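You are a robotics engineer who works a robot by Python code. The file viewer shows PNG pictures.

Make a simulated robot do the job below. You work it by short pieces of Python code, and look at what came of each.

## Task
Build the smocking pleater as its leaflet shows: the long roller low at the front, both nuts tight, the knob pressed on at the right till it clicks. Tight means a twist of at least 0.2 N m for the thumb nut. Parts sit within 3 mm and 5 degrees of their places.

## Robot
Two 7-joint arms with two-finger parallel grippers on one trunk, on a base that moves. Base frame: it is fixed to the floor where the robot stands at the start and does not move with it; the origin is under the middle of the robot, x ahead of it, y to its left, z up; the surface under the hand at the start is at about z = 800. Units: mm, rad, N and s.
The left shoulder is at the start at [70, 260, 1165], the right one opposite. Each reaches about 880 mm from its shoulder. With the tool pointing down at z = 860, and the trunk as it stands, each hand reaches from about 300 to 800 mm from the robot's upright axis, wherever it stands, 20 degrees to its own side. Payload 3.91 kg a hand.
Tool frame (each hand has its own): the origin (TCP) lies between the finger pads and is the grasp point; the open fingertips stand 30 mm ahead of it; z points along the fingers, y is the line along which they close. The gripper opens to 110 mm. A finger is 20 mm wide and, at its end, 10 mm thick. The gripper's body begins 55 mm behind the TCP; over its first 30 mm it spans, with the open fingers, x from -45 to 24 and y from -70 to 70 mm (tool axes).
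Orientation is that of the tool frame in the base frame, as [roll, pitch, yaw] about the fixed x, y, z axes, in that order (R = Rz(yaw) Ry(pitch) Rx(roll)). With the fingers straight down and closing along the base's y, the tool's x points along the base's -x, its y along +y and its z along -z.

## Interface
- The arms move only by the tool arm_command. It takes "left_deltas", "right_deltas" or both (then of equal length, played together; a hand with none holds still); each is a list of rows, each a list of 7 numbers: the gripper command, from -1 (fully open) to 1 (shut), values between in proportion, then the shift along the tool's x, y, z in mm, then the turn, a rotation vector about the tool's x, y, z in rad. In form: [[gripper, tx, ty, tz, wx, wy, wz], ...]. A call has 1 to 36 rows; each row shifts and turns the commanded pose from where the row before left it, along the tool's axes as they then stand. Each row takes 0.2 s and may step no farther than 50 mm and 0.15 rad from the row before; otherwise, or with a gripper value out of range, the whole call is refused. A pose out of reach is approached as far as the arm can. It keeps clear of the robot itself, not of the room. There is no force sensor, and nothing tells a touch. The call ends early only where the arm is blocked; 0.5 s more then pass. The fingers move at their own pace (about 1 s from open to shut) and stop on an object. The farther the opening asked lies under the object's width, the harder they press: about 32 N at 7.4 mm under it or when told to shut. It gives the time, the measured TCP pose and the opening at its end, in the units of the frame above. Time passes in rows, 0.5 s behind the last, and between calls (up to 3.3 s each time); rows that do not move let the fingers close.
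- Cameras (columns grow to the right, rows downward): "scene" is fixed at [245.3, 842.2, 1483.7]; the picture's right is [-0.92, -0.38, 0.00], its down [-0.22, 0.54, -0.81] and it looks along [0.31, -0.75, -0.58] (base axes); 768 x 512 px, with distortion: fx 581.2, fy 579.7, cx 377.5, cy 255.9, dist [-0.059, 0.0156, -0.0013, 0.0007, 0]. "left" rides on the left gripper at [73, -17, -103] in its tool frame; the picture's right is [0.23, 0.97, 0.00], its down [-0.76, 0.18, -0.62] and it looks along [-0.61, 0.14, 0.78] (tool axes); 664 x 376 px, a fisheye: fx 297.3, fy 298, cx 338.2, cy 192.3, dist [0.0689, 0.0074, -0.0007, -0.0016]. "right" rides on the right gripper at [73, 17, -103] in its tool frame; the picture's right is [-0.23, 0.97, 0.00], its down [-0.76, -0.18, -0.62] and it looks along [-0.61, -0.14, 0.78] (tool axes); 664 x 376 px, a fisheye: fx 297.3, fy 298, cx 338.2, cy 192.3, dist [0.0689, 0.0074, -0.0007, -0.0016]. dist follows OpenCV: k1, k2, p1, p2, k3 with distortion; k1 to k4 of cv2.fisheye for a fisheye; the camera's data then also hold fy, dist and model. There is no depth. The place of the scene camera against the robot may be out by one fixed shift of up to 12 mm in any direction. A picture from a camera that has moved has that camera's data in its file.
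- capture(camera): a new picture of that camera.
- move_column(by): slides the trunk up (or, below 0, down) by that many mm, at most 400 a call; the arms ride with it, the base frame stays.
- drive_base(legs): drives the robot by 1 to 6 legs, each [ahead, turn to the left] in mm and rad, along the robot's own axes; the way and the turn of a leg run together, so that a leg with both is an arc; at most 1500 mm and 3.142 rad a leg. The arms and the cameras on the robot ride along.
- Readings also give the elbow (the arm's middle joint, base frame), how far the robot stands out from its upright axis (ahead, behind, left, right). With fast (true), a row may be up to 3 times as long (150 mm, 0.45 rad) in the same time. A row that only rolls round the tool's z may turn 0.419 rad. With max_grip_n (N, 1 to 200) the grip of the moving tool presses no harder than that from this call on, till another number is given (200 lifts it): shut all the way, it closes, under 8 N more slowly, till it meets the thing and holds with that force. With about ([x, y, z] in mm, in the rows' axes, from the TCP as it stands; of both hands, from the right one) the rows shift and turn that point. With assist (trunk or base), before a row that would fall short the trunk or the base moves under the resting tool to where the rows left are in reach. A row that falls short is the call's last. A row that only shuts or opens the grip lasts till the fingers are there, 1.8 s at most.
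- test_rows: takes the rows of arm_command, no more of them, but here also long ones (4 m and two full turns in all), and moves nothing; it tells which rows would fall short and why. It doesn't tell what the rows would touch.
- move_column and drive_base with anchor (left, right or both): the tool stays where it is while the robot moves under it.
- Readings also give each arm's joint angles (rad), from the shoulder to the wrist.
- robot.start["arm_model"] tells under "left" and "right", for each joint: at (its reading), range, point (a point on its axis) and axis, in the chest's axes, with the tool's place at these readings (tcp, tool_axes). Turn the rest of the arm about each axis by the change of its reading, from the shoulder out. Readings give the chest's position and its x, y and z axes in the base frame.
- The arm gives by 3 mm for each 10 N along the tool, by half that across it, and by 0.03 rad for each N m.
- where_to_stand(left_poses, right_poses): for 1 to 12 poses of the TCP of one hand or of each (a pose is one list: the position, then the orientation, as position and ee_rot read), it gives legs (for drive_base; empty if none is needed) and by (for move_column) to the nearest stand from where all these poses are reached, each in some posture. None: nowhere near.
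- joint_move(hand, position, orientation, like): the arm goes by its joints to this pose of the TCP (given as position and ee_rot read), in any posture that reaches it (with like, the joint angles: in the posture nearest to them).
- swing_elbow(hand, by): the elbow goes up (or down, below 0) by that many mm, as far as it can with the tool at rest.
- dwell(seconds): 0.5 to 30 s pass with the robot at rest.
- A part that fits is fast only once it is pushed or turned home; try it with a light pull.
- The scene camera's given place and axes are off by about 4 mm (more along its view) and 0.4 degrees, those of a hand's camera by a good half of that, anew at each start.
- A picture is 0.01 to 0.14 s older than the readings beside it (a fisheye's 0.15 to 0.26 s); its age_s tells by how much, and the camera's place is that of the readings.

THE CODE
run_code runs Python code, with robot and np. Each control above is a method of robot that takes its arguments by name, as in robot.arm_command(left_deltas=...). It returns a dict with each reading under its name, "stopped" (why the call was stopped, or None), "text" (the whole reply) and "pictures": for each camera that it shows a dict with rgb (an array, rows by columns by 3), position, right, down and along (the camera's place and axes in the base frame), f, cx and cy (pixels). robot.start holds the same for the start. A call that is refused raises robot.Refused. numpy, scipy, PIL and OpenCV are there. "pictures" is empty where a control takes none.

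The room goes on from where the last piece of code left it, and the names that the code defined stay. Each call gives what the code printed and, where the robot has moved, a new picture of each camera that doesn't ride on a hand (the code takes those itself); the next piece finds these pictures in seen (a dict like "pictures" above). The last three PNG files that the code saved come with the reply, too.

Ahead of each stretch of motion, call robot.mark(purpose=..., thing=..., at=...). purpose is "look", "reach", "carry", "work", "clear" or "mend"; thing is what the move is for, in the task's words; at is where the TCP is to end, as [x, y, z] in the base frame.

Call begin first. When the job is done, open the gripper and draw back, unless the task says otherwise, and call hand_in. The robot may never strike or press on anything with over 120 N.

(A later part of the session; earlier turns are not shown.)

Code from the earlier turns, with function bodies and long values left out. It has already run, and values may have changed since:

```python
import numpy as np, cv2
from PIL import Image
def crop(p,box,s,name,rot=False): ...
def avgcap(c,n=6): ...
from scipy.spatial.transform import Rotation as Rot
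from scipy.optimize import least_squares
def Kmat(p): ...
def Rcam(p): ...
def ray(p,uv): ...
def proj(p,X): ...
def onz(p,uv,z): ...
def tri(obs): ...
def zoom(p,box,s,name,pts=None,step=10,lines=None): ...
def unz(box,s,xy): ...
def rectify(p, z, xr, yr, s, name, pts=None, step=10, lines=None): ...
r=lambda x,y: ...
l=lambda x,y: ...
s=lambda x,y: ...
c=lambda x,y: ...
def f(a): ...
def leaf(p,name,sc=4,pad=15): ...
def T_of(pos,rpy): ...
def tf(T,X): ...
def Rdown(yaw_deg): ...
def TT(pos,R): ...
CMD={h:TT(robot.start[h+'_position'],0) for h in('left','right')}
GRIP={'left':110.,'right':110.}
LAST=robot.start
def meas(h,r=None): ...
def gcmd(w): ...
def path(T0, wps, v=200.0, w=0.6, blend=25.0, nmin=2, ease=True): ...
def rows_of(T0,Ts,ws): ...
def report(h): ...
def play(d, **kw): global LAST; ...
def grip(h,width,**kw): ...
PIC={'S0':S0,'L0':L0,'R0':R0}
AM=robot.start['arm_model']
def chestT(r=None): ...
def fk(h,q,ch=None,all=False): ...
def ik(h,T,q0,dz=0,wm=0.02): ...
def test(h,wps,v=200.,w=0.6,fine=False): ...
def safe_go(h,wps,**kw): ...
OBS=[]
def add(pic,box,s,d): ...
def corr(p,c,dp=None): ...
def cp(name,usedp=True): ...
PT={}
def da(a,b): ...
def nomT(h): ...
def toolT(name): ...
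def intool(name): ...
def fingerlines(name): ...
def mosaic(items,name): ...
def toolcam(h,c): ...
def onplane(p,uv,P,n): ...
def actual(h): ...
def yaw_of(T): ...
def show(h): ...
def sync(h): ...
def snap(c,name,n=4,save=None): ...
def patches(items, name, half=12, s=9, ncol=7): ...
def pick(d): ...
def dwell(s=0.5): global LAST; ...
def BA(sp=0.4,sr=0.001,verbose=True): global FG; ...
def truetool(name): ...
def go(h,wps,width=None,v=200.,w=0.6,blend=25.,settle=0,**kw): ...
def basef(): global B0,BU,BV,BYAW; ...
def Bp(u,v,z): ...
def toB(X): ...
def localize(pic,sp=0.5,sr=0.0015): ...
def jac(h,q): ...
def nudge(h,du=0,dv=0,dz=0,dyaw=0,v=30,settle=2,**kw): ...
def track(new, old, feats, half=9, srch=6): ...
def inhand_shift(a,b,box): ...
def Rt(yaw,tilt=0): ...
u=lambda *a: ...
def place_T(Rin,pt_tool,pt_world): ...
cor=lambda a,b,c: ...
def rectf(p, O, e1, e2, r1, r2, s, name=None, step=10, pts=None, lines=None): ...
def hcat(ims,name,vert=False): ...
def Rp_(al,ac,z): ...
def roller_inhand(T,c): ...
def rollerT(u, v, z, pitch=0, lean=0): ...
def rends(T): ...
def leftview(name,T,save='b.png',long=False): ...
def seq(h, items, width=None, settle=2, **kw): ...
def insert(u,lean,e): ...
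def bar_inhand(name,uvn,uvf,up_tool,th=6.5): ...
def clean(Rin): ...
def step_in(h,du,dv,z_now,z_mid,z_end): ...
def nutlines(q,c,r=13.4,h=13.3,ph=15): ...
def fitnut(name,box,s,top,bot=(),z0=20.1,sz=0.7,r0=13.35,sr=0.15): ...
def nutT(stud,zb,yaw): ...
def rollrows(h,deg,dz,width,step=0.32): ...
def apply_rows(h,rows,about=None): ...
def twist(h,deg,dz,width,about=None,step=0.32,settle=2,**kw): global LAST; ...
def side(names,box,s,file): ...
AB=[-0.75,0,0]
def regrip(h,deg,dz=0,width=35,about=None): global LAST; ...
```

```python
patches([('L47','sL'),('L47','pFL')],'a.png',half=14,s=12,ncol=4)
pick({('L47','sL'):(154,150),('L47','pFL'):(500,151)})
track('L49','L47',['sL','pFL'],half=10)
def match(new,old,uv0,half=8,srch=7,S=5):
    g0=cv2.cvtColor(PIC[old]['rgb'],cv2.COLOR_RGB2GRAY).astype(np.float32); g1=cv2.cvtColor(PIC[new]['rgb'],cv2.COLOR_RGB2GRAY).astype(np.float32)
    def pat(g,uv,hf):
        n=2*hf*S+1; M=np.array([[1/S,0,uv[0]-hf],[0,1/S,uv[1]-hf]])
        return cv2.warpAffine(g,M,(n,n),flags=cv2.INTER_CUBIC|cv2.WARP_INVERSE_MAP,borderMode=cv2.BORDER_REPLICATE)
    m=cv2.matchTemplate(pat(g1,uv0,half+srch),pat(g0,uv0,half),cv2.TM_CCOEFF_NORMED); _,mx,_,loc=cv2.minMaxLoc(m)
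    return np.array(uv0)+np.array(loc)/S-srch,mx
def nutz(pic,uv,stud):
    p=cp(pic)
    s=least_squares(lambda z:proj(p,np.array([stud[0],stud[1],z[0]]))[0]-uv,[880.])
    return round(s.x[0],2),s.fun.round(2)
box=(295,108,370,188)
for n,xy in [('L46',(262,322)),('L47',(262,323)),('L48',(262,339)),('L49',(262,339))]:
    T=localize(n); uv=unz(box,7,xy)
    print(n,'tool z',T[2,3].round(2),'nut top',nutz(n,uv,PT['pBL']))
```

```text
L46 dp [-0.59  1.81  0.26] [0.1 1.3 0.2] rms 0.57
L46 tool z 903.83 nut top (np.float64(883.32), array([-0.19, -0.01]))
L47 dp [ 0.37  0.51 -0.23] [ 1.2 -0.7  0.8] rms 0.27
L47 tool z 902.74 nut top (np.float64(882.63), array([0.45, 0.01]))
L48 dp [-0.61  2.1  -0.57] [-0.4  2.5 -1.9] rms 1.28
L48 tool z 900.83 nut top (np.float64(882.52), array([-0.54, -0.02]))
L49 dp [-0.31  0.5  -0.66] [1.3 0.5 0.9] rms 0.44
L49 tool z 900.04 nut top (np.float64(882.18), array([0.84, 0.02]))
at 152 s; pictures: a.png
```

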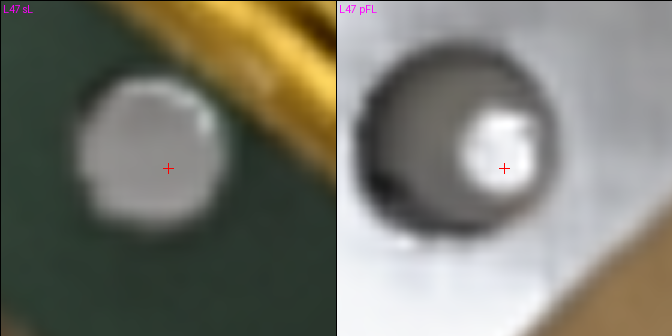

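```python
regrip('left',333,dz=0,about=AB)
snap('left','L50')
twist('left',333,0.6,0,about=AB)
snap('left','L51',save='a.png')
side(['L49','L50','L51'],(295,108,370,188),7,'b.png'); show('left')
track('L51','L47',['sL','pFL'],half=10); T=localize('L51')
uv,mx=match('L51','L49',unz(box,7,(262,339)),half=12); print(uv,mx,'tool z',T[2,3],nutz('L51',uv,PT['pBL']))
```

```text
left t 157.0 pos [ 498.6 -107.7  901.5] err [ 1.8 -1.   0.4] rot [ 0.006 -0.004 -0.004] w 25.6 q [1.737, -0.323, -1.859, 1.176, -1.318, 0.272, 2.902] stop None
left t 161.5 pos [ 496.4 -107.2  899.8] err [-0.4 -0.1 -0.7] rot [ 0.002  0.002 -0.005] w 25.6 q [1.932, -0.377, -2.185, 1.304, -0.911, 0.508, -2.672] stop None
left actual [ 497.07 -108.49  900.51] yaw 16.74 err [ 0.3  -1.42  0.  ] [ 2.  -0.6 -4.6]
L51 dp [-0.6   0.93 -0.29] [1.4 0.6 0.9] rms 0.25
[332.329 153.529] 0.7854495048522949 tool z 900.2312177235456 (np.float64(881.26), array([0.19, 0.  ]))
at 162 s; pictures: scene, a.png, b.png
```

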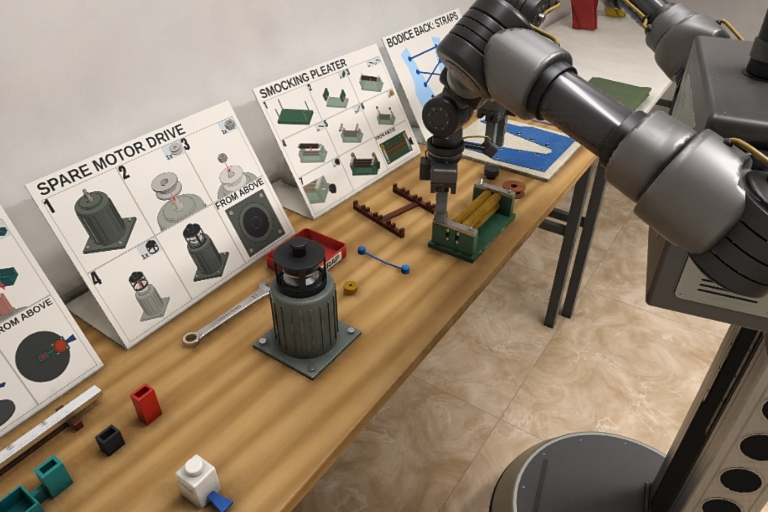

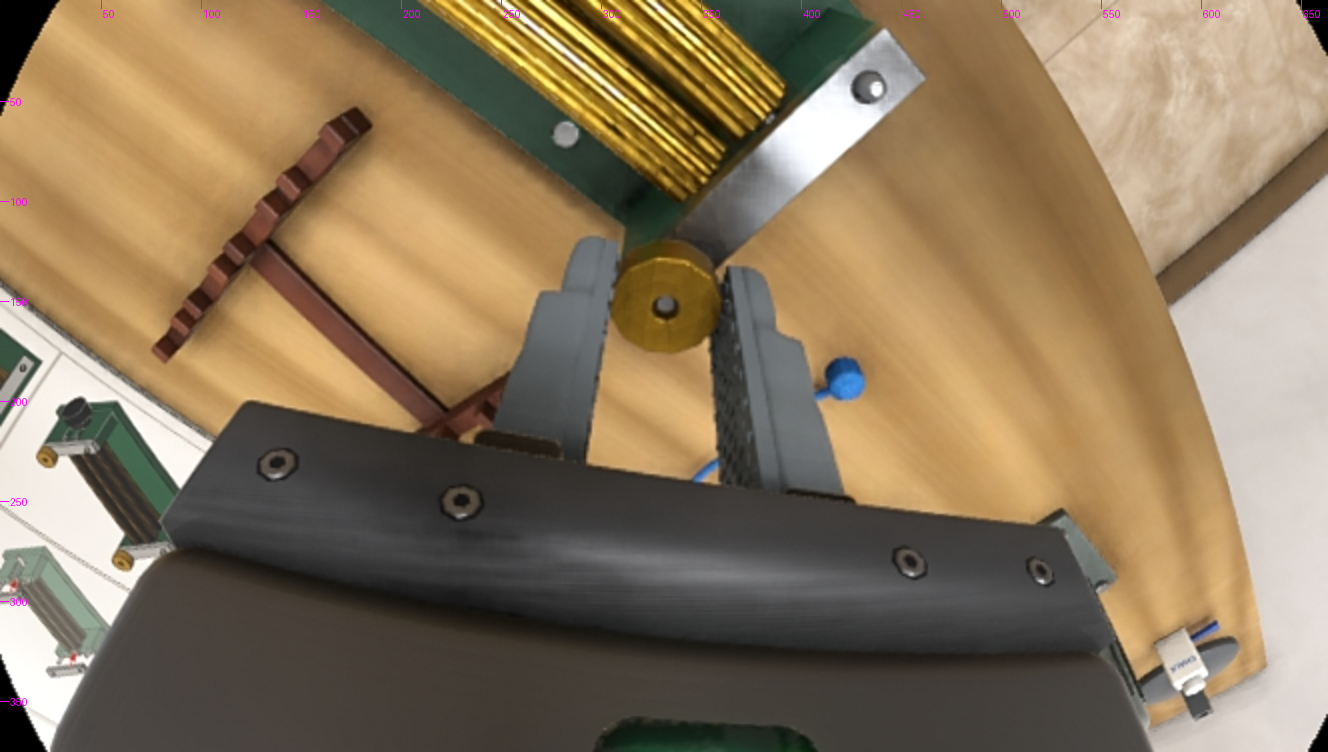

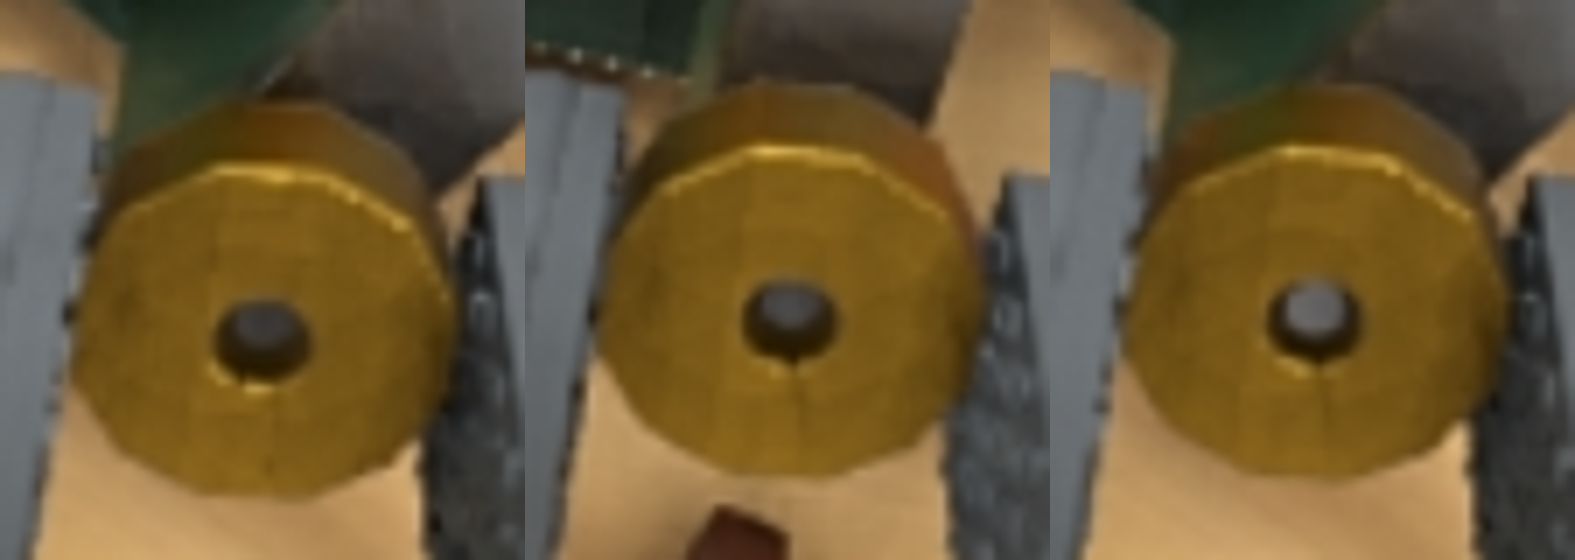

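```python
regrip('left',330,dz=0.5,about=AB)
snap('left','L52')
twist('left',330,0.8,0,about=AB)
snap('left','L53',save='a.png')
side(['L51','L52','L53'],(295,108,370,188),7,'b.png'); show('left')
track('L53','L47',['sL','pFL'],half=10); T=localize('L53')
uv,mx=match('L53','L49',unz(box,7,(262,339)),half=26); print(uv,mx,'tool z',T[2,3],nutz('L53',uv,PT['pBL']))
```

```text
left t 166.4 pos [ 497.1 -106.9  901.6] err [ 0.3 -0.2  1.6] rot [ 0.    -0.002  0.   ] w 24.3 q [1.726, -0.318, -1.841, 1.175, -1.33, 0.255, 2.848] stop None
left t 170.7 pos [ 497.2 -108.   900.4] err [ 0.4 -0.9  1.2] rot [ 0.    -0.002 -0.006] w 24.3 q [1.918, -0.372, -2.162, 1.297, -0.942, 0.492, -2.69] stop None
left actual [ 496.49 -108.09  900.01] yaw 16.67 err [-0.29 -1.02  0.8 ] [ 0.7 -1.3 -5.7]
L53 dp [-0.16  0.46 -0.22] [ 1.2 -0.3  1.4] rms 0.39
[331.529 152.529] 0.8623560070991516 tool z 899.8551170134742 (np.float64(879.88), array([1.16, 0.03]))
at 171 s; pictures: scene, a.png, b.png
```

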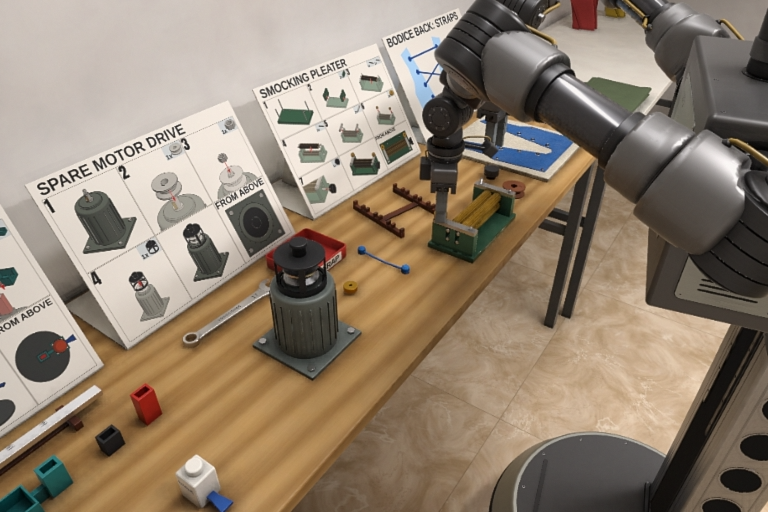

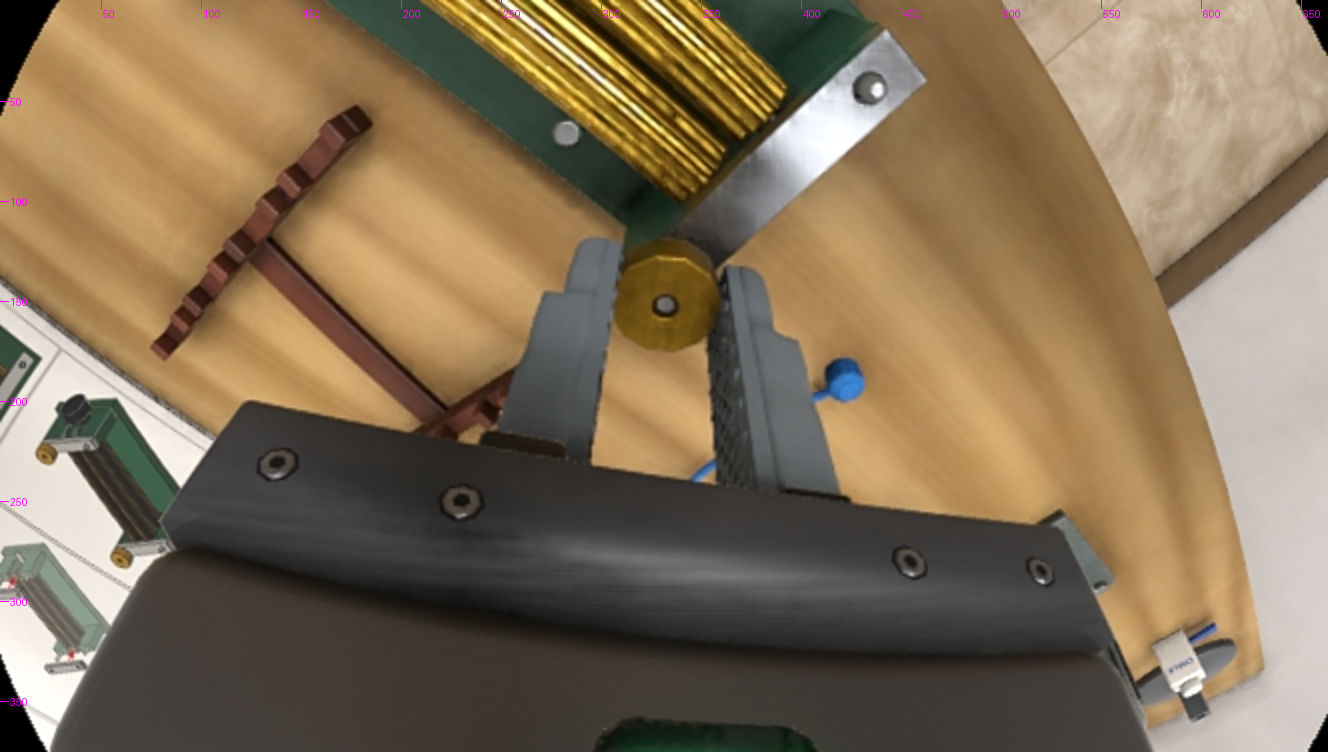

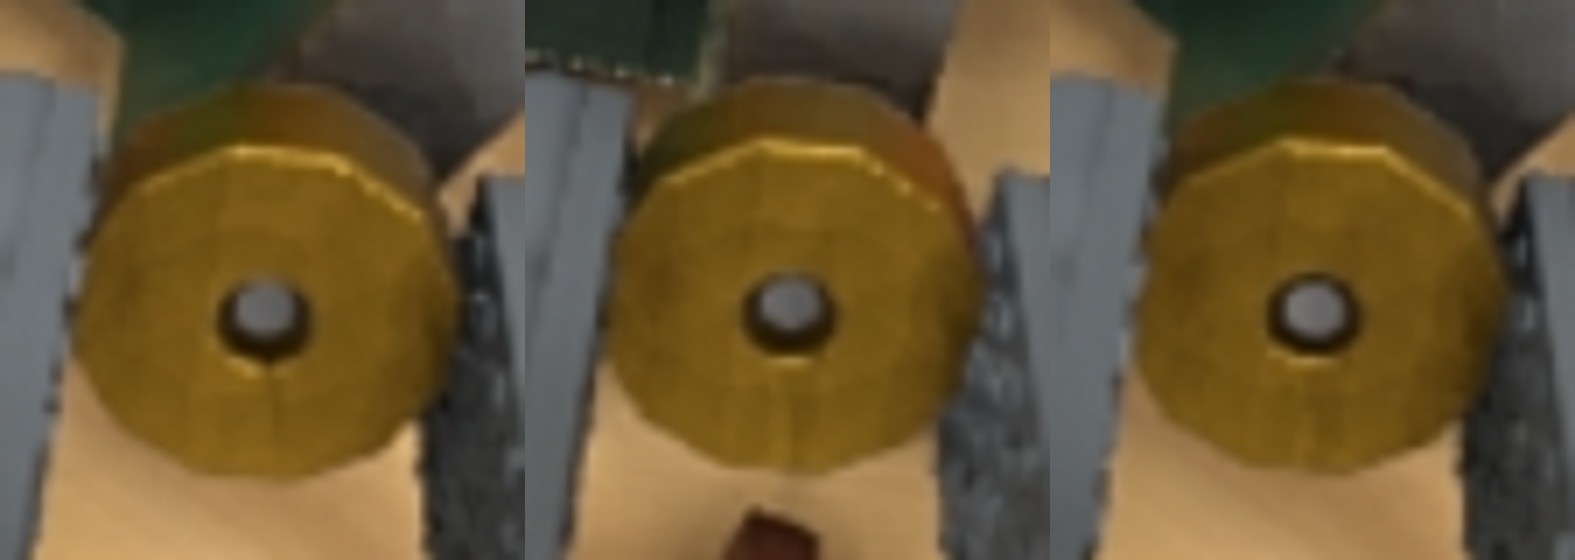

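```python
regrip('left',330,dz=0.5,about=AB)
snap('left','L54')
twist('left',330,0.9,0,about=AB)
snap('left','L55',save='a.png')
side(['L53','L54','L55'],(295,108,370,188),7,'b.png'); show('left')
track('L55','L47',['sL','pFL'],half=10); T=localize('L55')
uv,mx=match('L55','L49',unz(box,7,(262,339)),half=26); print(uv,mx,'tool z',T[2,3],nutz('L55',uv,PT['pBL']))
```

```text
left t 175.6 pos [ 495.9 -108.1  901.7] err [-0.9 -1.4  3. ] rot [ 0.002 -0.002  0.001] w 26.0 q [1.731, -0.318, -1.847, 1.18, -1.326, 0.262, 2.854] stop None
left t 179.9 pos [ 496.5 -107.9  900.8] err [-0.3 -0.8  3. ] rot [-0.004 -0.004 -0.004] w 24.3 q [1.944, -0.382, -2.213, 1.319, -0.866, 0.511, -2.644] stop None
left actual [ 496.91 -108.16  900.65] yaw 16.71 err [ 0.14 -1.08  2.84] [-3.2 -5.7 -5.1]
L55 dp [-0.62  0.81 -0.31] [1.3 0.7 0.7] rms 0.23
[331.529 151.929] 0.8531270027160645 tool z 900.344314497859 (np.float64(879.9), array([0.78, 0.03]))
at 180 s; pictures: scene, a.png, b.png
```

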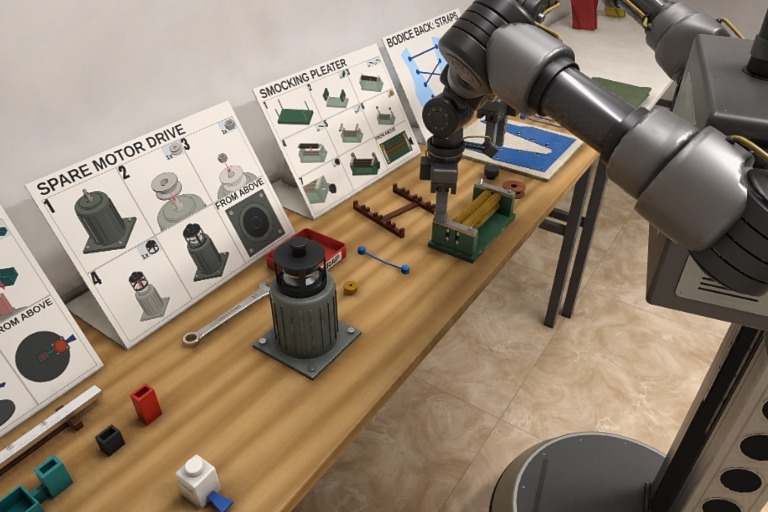

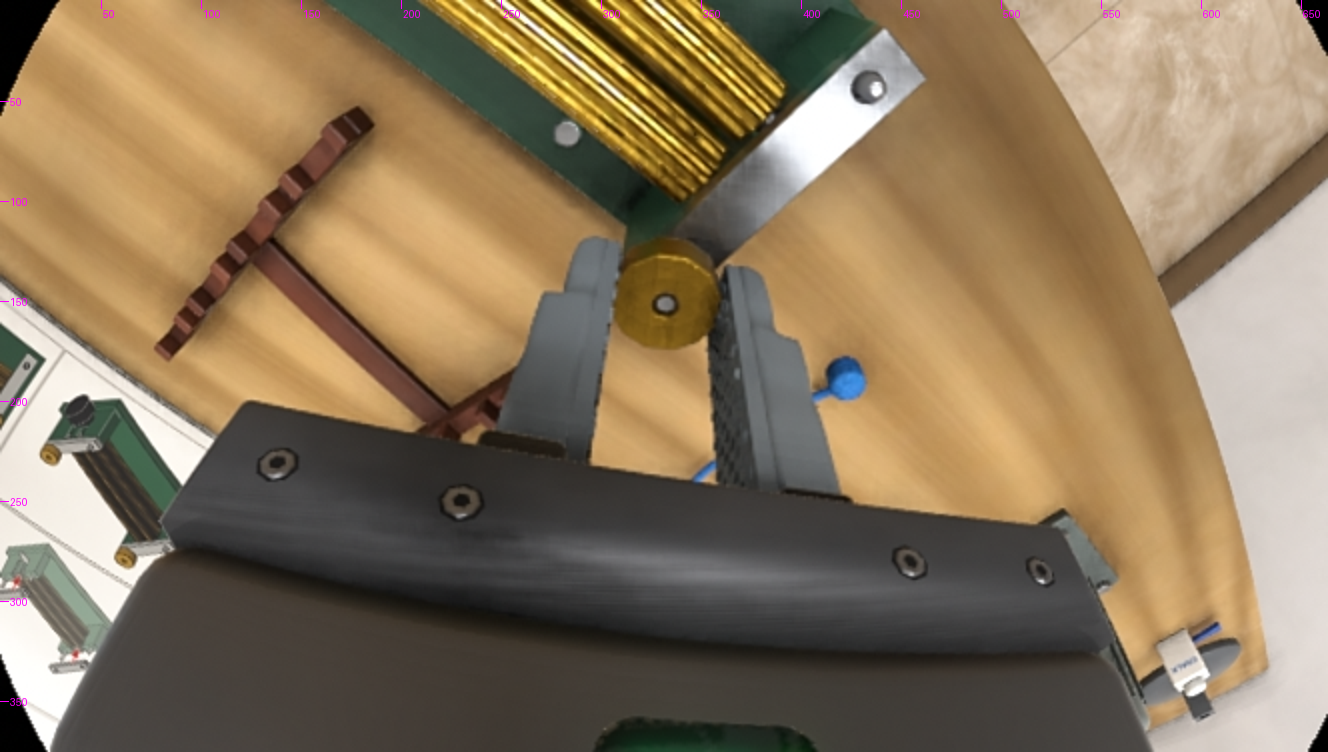

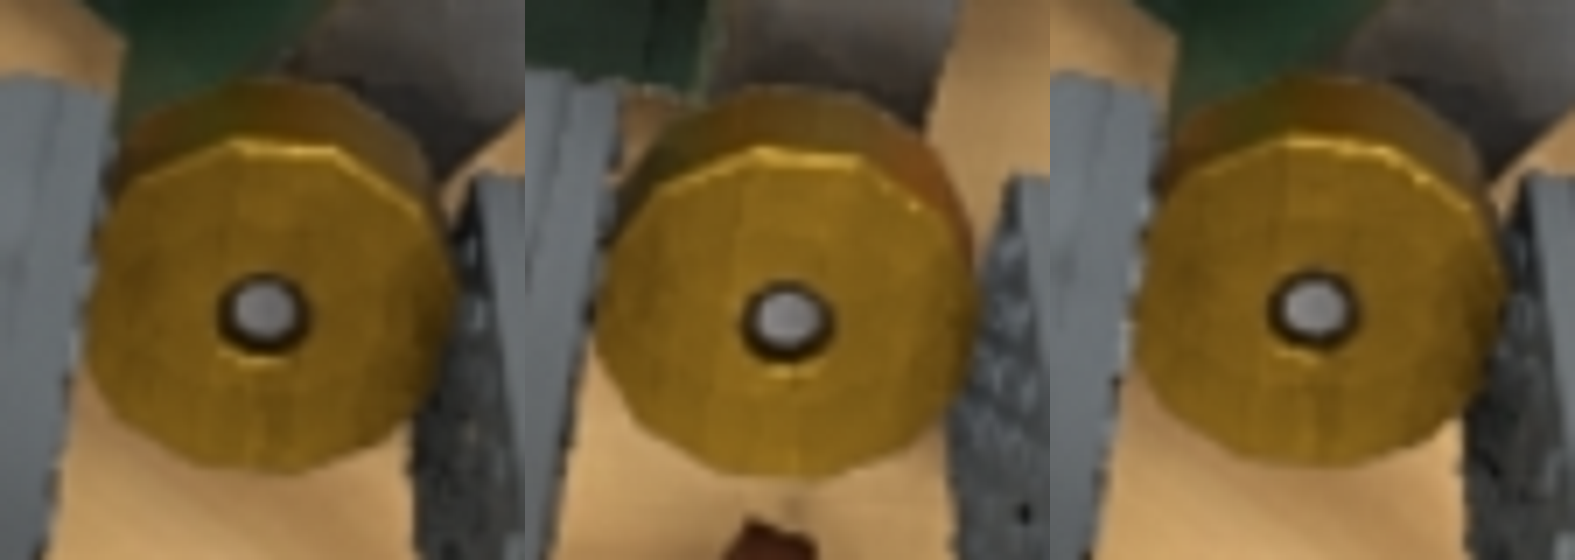

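```python
rows=rollrows('left',14,0,0,step=0.08)
print(robot.test_rows(left_deltas=rows)['text'])
for n in ['L50','L52','L54']:
    p=PIC[n]; print(n,'C',p['C'][2,3].round(1),'M',p['M'][2,3],'cam',p['T'][2,3].round(1),p['w'])
side(['L53','L54','L55'],(318,138,347,167),18,'b.png')
snap('right','R53',save='c.png'); zoom(PIC['R53'],(60,110,180,220),7,'a.png')
```

```text
every row is in reach
L50 C 901.1 M 901.5 cam 901.2 25.6
L52 C 900.0 M 901.6 cam 901.9 24.3
L54 C 898.7 M 901.7 cam 901.5 26.0
at 180 s; pictures: scene, b.png, c.png, a.png
```

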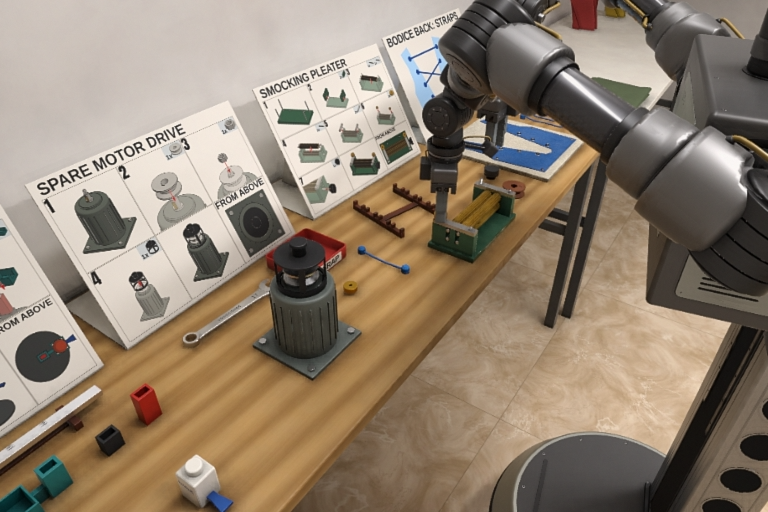

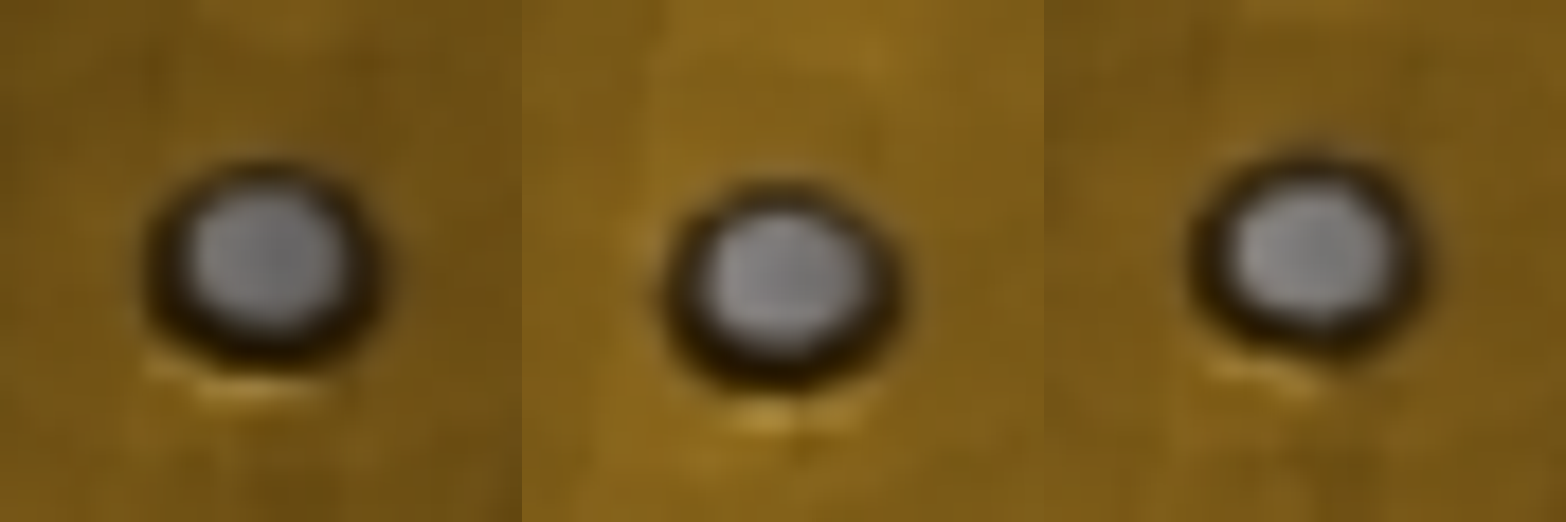

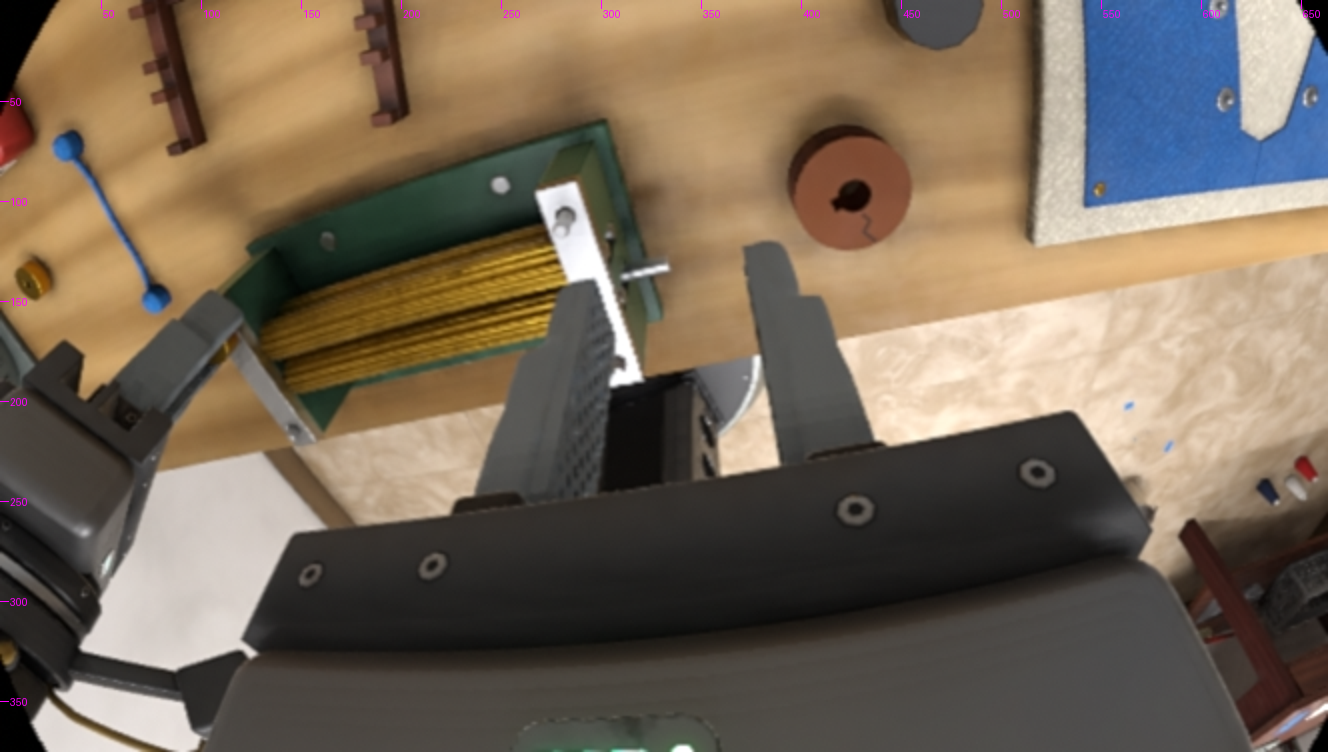

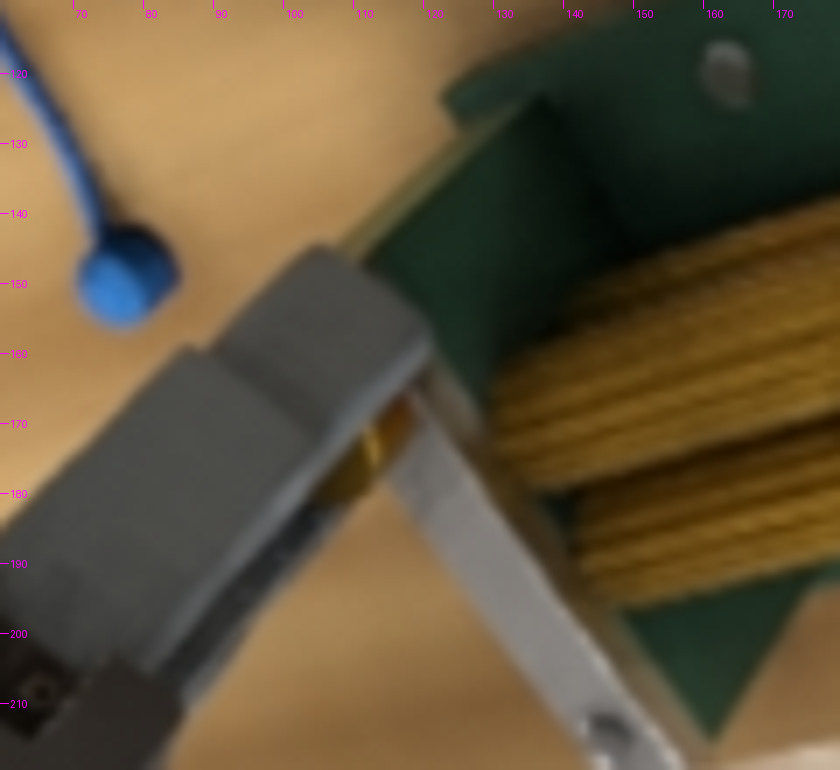

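```python
zoom(PIC['L55'],(400,0,480,80),10,'a.png')
zoom(PIC['L45'],(10,120,100,180),10,'b.png')
zoom(PIC['R53'],(255,75,345,145),10,'c.png')
```

```text
at 180 s; pictures: a.png, b.png, c.png
```

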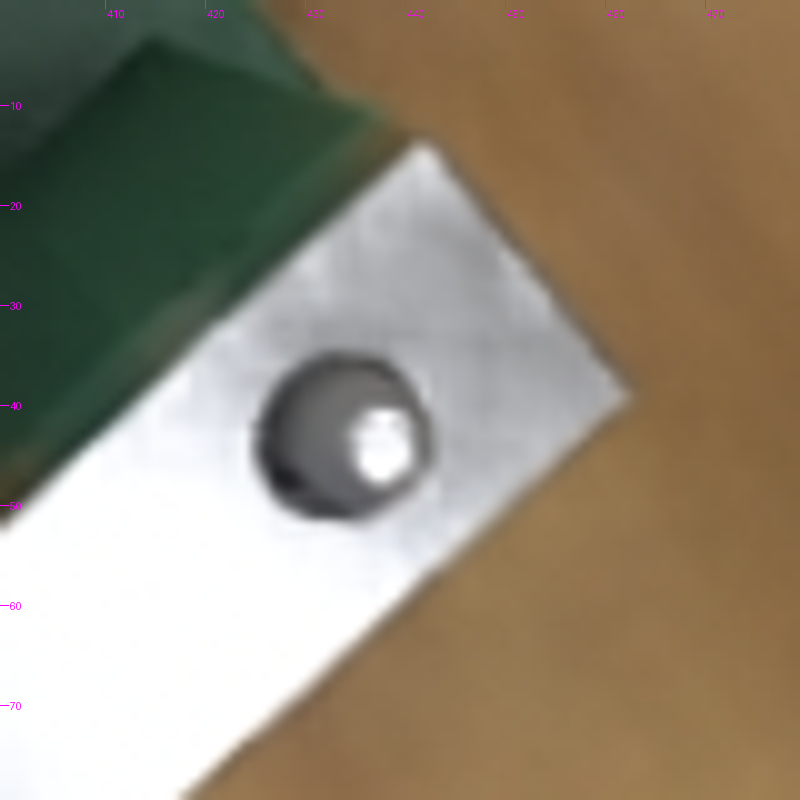

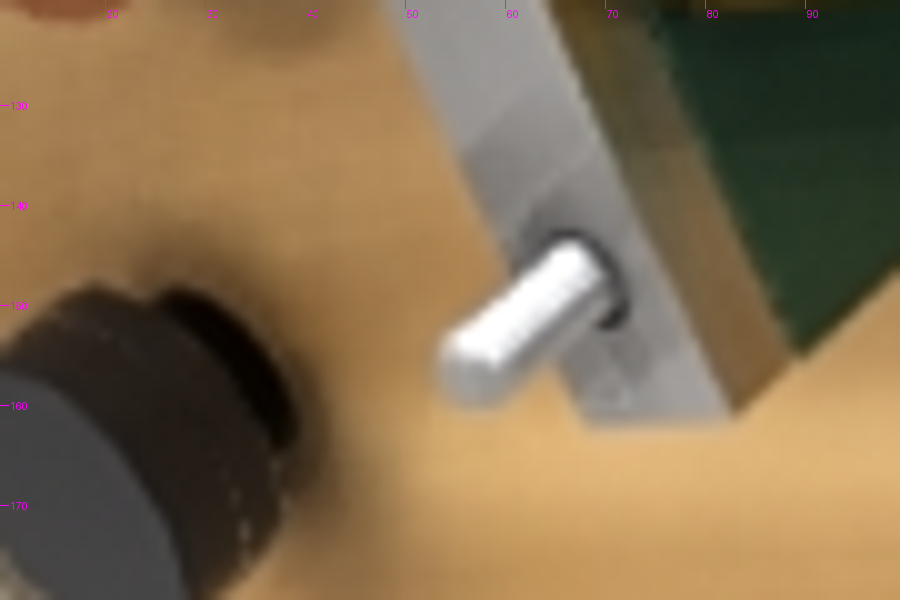

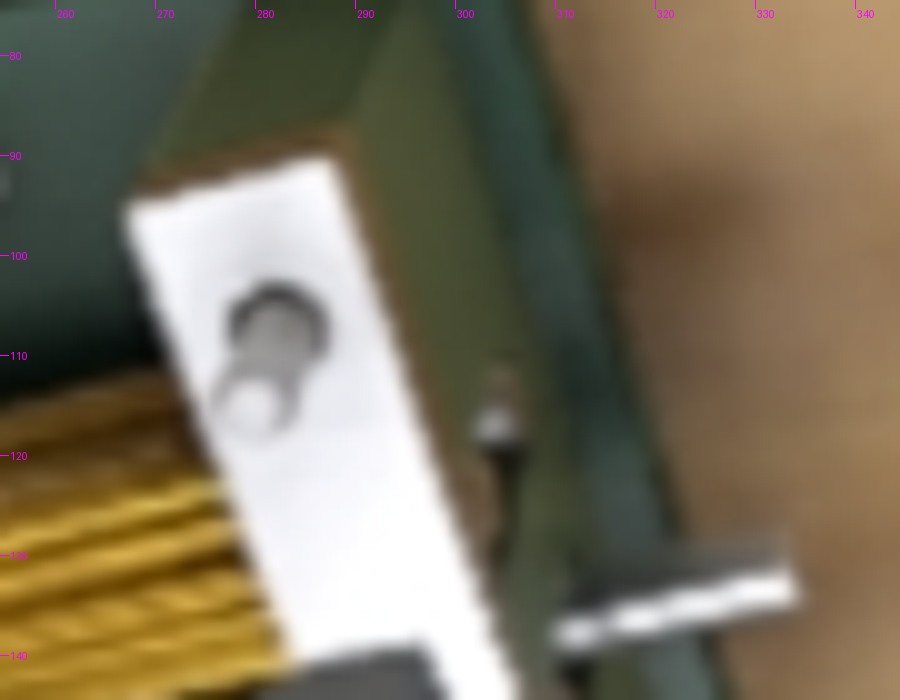

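```python
add('R53',(255,75,345,145),10,{'pBR':(252,404)})
patches([('R53',k) for k in ['sL','sR','pFL','bBR','pul','n2']],'a.png',half=14,s=8,ncol=6)
bL=(10,120,100,180); bR=(255,75,345,145)
for a,b in [((733,418),(124,207)),((585,430),(331,157))]:
    X,e=tri([(cp('L45'),unz(bL,10,a)),(cp('R53'),unz(bR,10,b))]); print(toB(X),e)
print('foot L45',nutz('L45',unz(bL,10,(580,280)),PT['pBR']),'top',nutz('L45',unz(bL,10,(468,378)),PT['pBR']))
print('foot R53',nutz('R53',unz(bR,10,(277,328)),PT['pBR']),'top',nutz('R53',unz(bR,10,(252,404)),PT['pBR']))
print('front L55',nutz('L55',unz((400,0,480,80),10,(335,437)),PT['pFL']),'top',nutz('L55',unz((400,0,480,80),10,(383,445)),PT['pFL']))
```

```text
[ 45.887 -80.408 866.188] [array([0.9, 0.8]), array([0.9, 0.8])]
[ 45.753 -95.938 866.435] [array([0.7, 0.5]), array([0.6, 0.6])]
foot L45 (np.float64(866.14), array([0.25, 0.29])) top (np.float64(878.2), array([0.22, 0.25]))
foot R53 (np.float64(866.89), array([2.48, 0.99])) top (np.float64(880.07), array([2.03, 0.8 ]))
front L55 (np.float64(866.14), array([ 1.19, -1.73])) top (np.float64(871.75), array([ 0.02, -0.03]))
at 180 s; pictures: a.png
```

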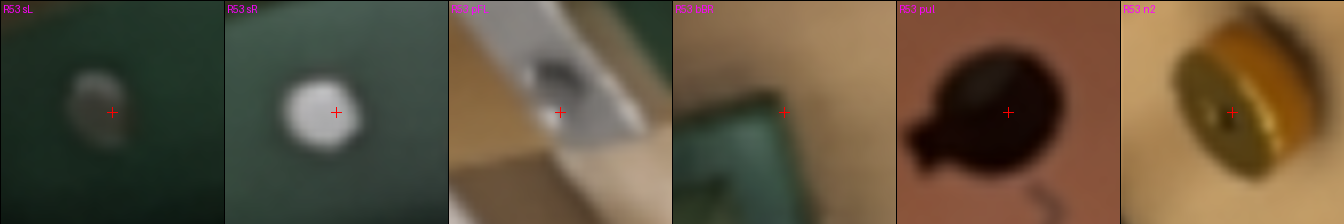

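```python
twist('left',14,-2.0,0,about=AB,step=0.1,settle=0)
A0=show('left')
snap('left','L56',save='a.png')
side(['L54','L55','L56'],(295,108,370,188),7,'b.png')
q=intool('L56')
```

```text
left t 181.0 pos [ 496.3 -108.   901. ] err [-0.4 -1.1  1.2] rot [-0.002 -0.003  0.009] w 25.2 q [1.97, -0.396, -2.257, 1.332, -0.803, 0.534, -2.836] stop None
left actual [ 495.86 -109.42  901.11] yaw 3.62 err [-0.88 -2.52  1.3 ] [-2.8 -3.7 10.8]
at 181 s; pictures: scene, a.png, b.png
```

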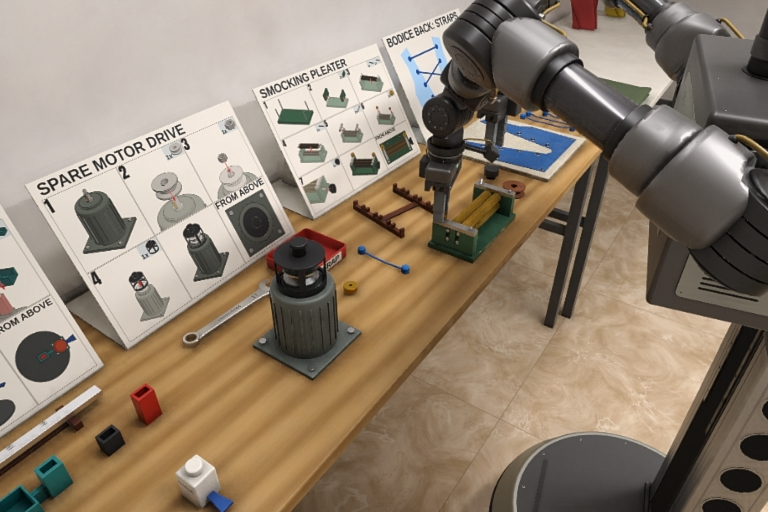

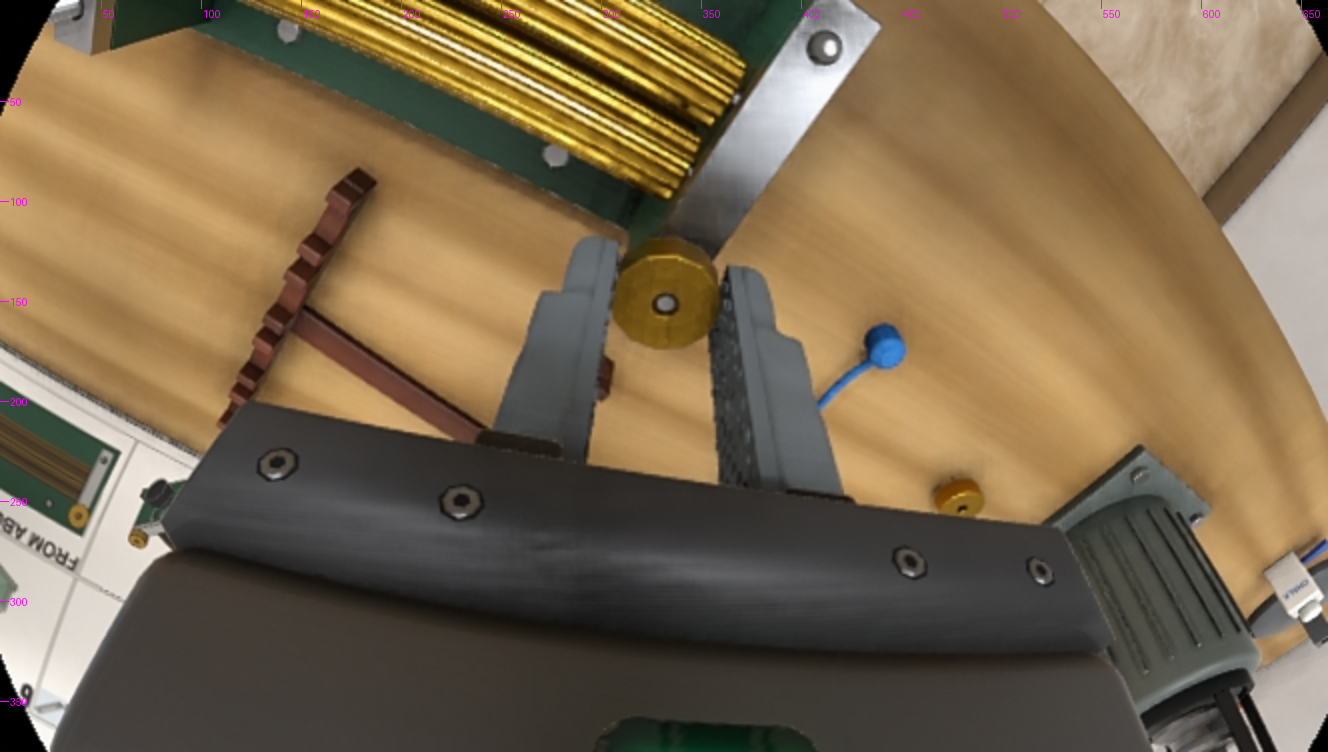

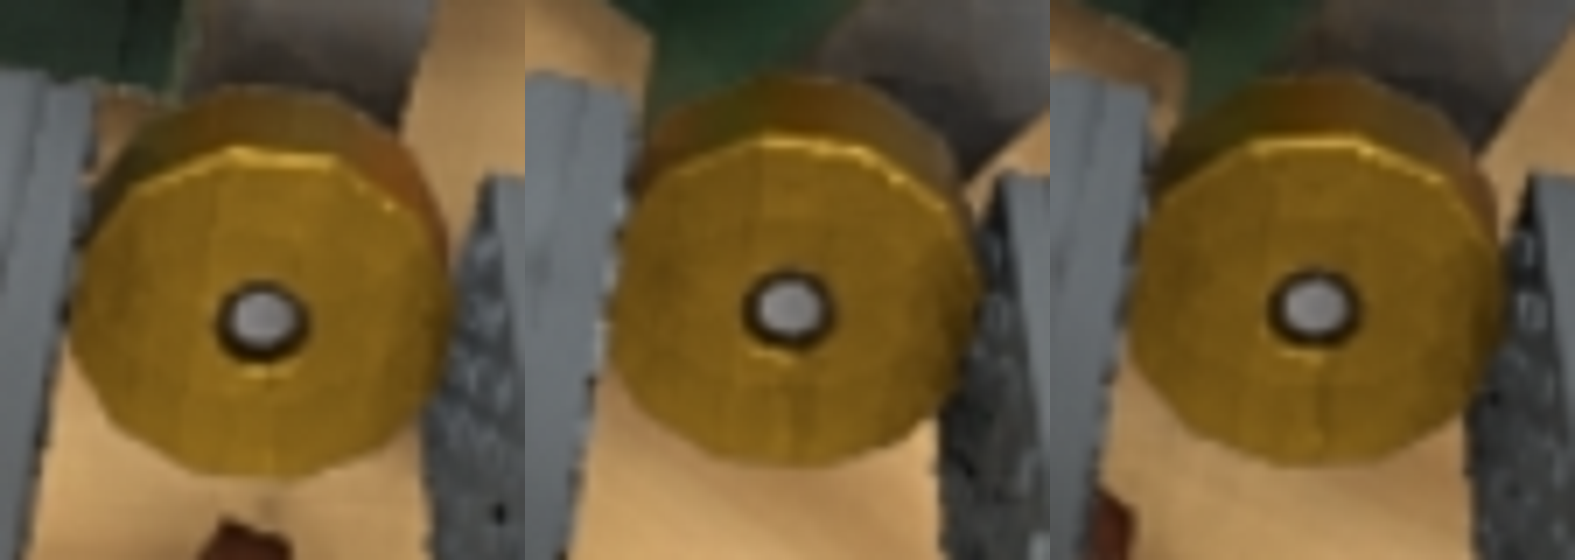

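```python
def pose6(T): return [float(x) for x in T[:3,3]]+[float(x) for x in Rot.from_matrix(T[:3,:3]).as_euler('xyz')]
Z=np.array([0,0,1.])
def Rxz(x,z):
    z=z/np.linalg.norm(z); x=x-z*(x@z); x/=np.linalg.norm(x); return np.c_[x,np.cross(z,x),z]
a=np.radians(38)
Rpl=Rxz(np.sin(a)*BV+np.cos(a)*Z, np.cos(a)*BV-np.sin(a)*Z)
Tpl=TT(Bp(-10.5,-112,831)-20*Rpl[:,2],Rpl); Tpl0=TT(Bp(-10.5,-150,831)-20*Rpl[:,2],Rpl)
def Rpick(az,a=a):
    w=np.array([np.cos(np.radians(az)),np.sin(np.radians(az)),0])  # side to which the hand leans
    return Rxz(-np.sin(a)*Z+np.cos(a)*w,-np.cos(a)*Z-np.sin(a)*w)
n2=PT['n2']; SR=PT['pBR']
P=[pose6(TT([n2[0],n2[1],834],Rdown(-60))),pose6(TT([SR[0],SR[1],901],Rdown(-30))),pose6(TT([SR[0],SR[1],901],Rdown(-200))),pose6(Tpl),pose6(Tpl0)]
print(robot.where_to_stand(right_poses=P)['text'])
print(robot.where_to_stand(right_poses=P[:1])['text'])
print(robot.where_to_stand(right_poses=P[1:])['text'])
for az in [90,120,150,180,210,240,270]:
    R=Rpick(az); T=TT(np.array([466.5,-442.8,817])-20*R[:,2],R)
    print(az,robot.where_to_stand(right_poses=[pose6(T)])['text'])
print(LAST['text'])
```

```text
legs: [[0.0, 0.785], [106.1, 0.0], [0.0, -0.785]]
by: -200.0
legs: [[0.0, 0.785], [106.1, 0.0], [0.0, -0.785]]
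by: -200.0
legs: []
by: 0.0
90 legs: []
by: 0.0
120 legs: []
by: 0.0
150 legs: []
by: 0.0
180 legs: []
by: 0.0
210 legs: []
by: 0.0
240 legs: []
by: 0.0
270 legs: []
by: 0.0
time_s: 181.0
left_position: [496.3, -108.0, 901.0]
left_ee_rot: [-3.139, 0.003, -3.08]
left_gripper_width: 25.2
left_joint angles: [1.97, -0.396, -2.257, 1.332, -0.803, 0.534, -2.836]
left_elbow: [390.7, 91.1, 1279.5]
right_position: [446.1, -320.9, 963.5]
right_ee_rot: [3.14, 0.0, -0.219]
right_gripper_width: 36.1
right_joint angles: [2.096, 0.803, -2.108, 2.147, -1.26, 0.22, -0.07]
right_elbow: [320.4, -514.3, 1292.3]
left joints allow a turn about the tool's z of: [0.0, -6.109]
trunk travel left (down, up): [-675.0, 265.0]
robot x, y, heading: [-0.5, 0.3, 0.002]
stands out: [545.0, 284.0, 334.0, 592.0]
chest position: [0.8, -2.0, 1165.9]
chest axes: [[1.0, 0.0001, -0.0005], [-0.0001, 1.0, 0.0006], [0.0005, -0.0006, 1.0]]
at 181 s; pictures: scene
```

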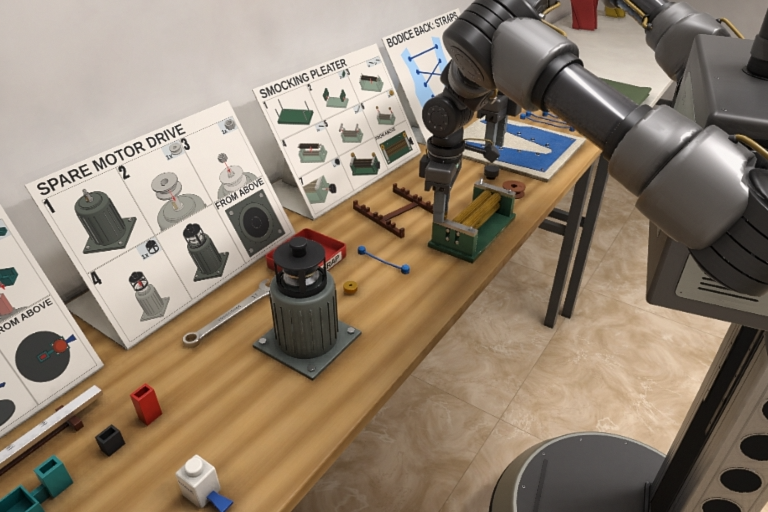

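```python
def Rz4(th):
    T=np.eye(4); T[:3,:3]=Rot.from_euler('z',th).as_matrix(); return T
def rolls(pos0,pos1,y0,y1,n):
    return [TT(np.array(pos0)+(np.array(pos1)-pos0)*i/n,Rdown(y0+(y1-y0)*i/n)) for i in range(1,n+1)]
for th in [0.10,0.14,0.18,0.22]:
    W=Rz4(-th); y0=-192+np.degrees(th)
    wps=[TT([560,-20,965],Rdown(y0)),TT([n2[0],n2[1],890],Rdown(y0)),TT([n2[0],n2[1],832],Rdown(y0)),TT([n2[0]-10,n2[1]-20,900],Rdown(y0))]
    print(th); test('right',[W@T for T in wps])
    q=np.array(LAST['right_joint angles'])
    for T in wps: q,e,m,el=ik('right',W@T,q); print('   ',q.round(2),round(e,2),round(m,2),el.round(0))
print(AM['right']['range'])
```

```text
0.1
TEST right hand would fall short: row 1, 2, 3, 4 (row 1: the arm would meet the other arm; short by 145.0 mm and 0.0 rad; the last pose is in reach with the trunk moved by -100.0 mm; with assist the robot looks for a place from which the rows are in reach)
    [ 1.98  0.09 -2.08  1.53 -1.12  0.43  0.07] 0.0 0.34 [ 424. -268. 1304.]
    [ 1.73 -0.31 -2.18  0.81 -1.17  0.55 -0.18] 0.0 0.09 [ 422. -123. 1206.]
    [ 1.6  -0.33 -2.19  0.69 -1.16  0.49 -0.24] 0.0 0.07 [ 420. -114. 1158.]
    [ 1.78 -0.21 -2.11  1.   -1.17  0.48 -0.11] 0.0 0.19 [ 431. -158. 1225.]
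0.14
TEST right hand would fall short: row 1, 2, 3, 4 (row 1: the arm would meet the other arm; short by 124.0 mm and 0.0 rad; the last pose is in reach with the trunk moved by -100.0 mm; with assist the robot looks for a place from which the rows are in reach)
    [ 1.99  0.15 -2.08  1.58 -1.12  0.41  0.06] 0.0 0.34 [ 422. -290. 1306.]
    [ 1.74 -0.22 -2.13  0.91 -1.18  0.49 -0.17] 0.0 0.18 [ 431. -152. 1212.]
    [ 1.61 -0.24 -2.11  0.8  -1.18  0.4  -0.24] 0.0 0.16 [ 432. -145. 1163.]
    [ 1.79 -0.14 -2.1   1.09 -1.16  0.44 -0.1 ] 0.0 0.26 [ 436. -184. 1231.]
0.18
TEST right hand would fall short: row 1, 2, 3, 4 (row 1: the arm would meet the other arm; short by 101.0 mm and 0.0 rad; the last pose is in reach with the trunk moved by -100.0 mm; with assist the robot looks for a place from which the rows are in reach)
    [ 2.    0.2  -2.08  1.64 -1.13  0.39  0.05] 0.0 0.34 [ 419. -312. 1307.]
    [ 1.76 -0.15 -2.11  1.01 -1.17  0.45 -0.16] 0.0 0.25 [ 438. -180. 1218.]
    [ 1.62 -0.16 -2.09  0.91 -1.17  0.35 -0.23] 0.0 0.24 [ 440. -174. 1169.]
    [ 1.8  -0.07 -2.09  1.17 -1.15  0.41 -0.09] 0.0 0.32 [ 440. -209. 1235.]
0.22
TEST right hand would fall short: row 1, 2, 3, 4 (row 1: the arm would meet the other arm; short by 76.0 mm and 0.0 rad; the last pose is in reach with the trunk moved by -50.0 mm; with assist the robot looks for a place from which the rows are in reach)
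    [ 2.    0.26 -2.09  1.69 -1.13  0.37  0.04] 0.0 0.34 [ 415. -333. 1308.]
    [ 1.77 -0.08 -2.11  1.1  -1.16  0.42 -0.15] 0.0 0.31 [ 442. -206. 1223.]
    [ 1.63 -0.09 -2.08  1.01 -1.16  0.32 -0.21] 0.0 0.31 [ 445. -202. 1174.]
    [ 1.81 -0.   -2.09  1.25 -1.14  0.39 -0.09] 0.0 0.32 [ 442. -233. 1239.]
[[-1.15192, 2.96706], [-0.40143, 2.56563], [-2.56563, 2.56563], [0.03491, 2.51327], [-1.46608, 1.46608], [-2.00713, 2.00713], [-3.00197, 3.00197]]
at 181 s; pictures: scene
```

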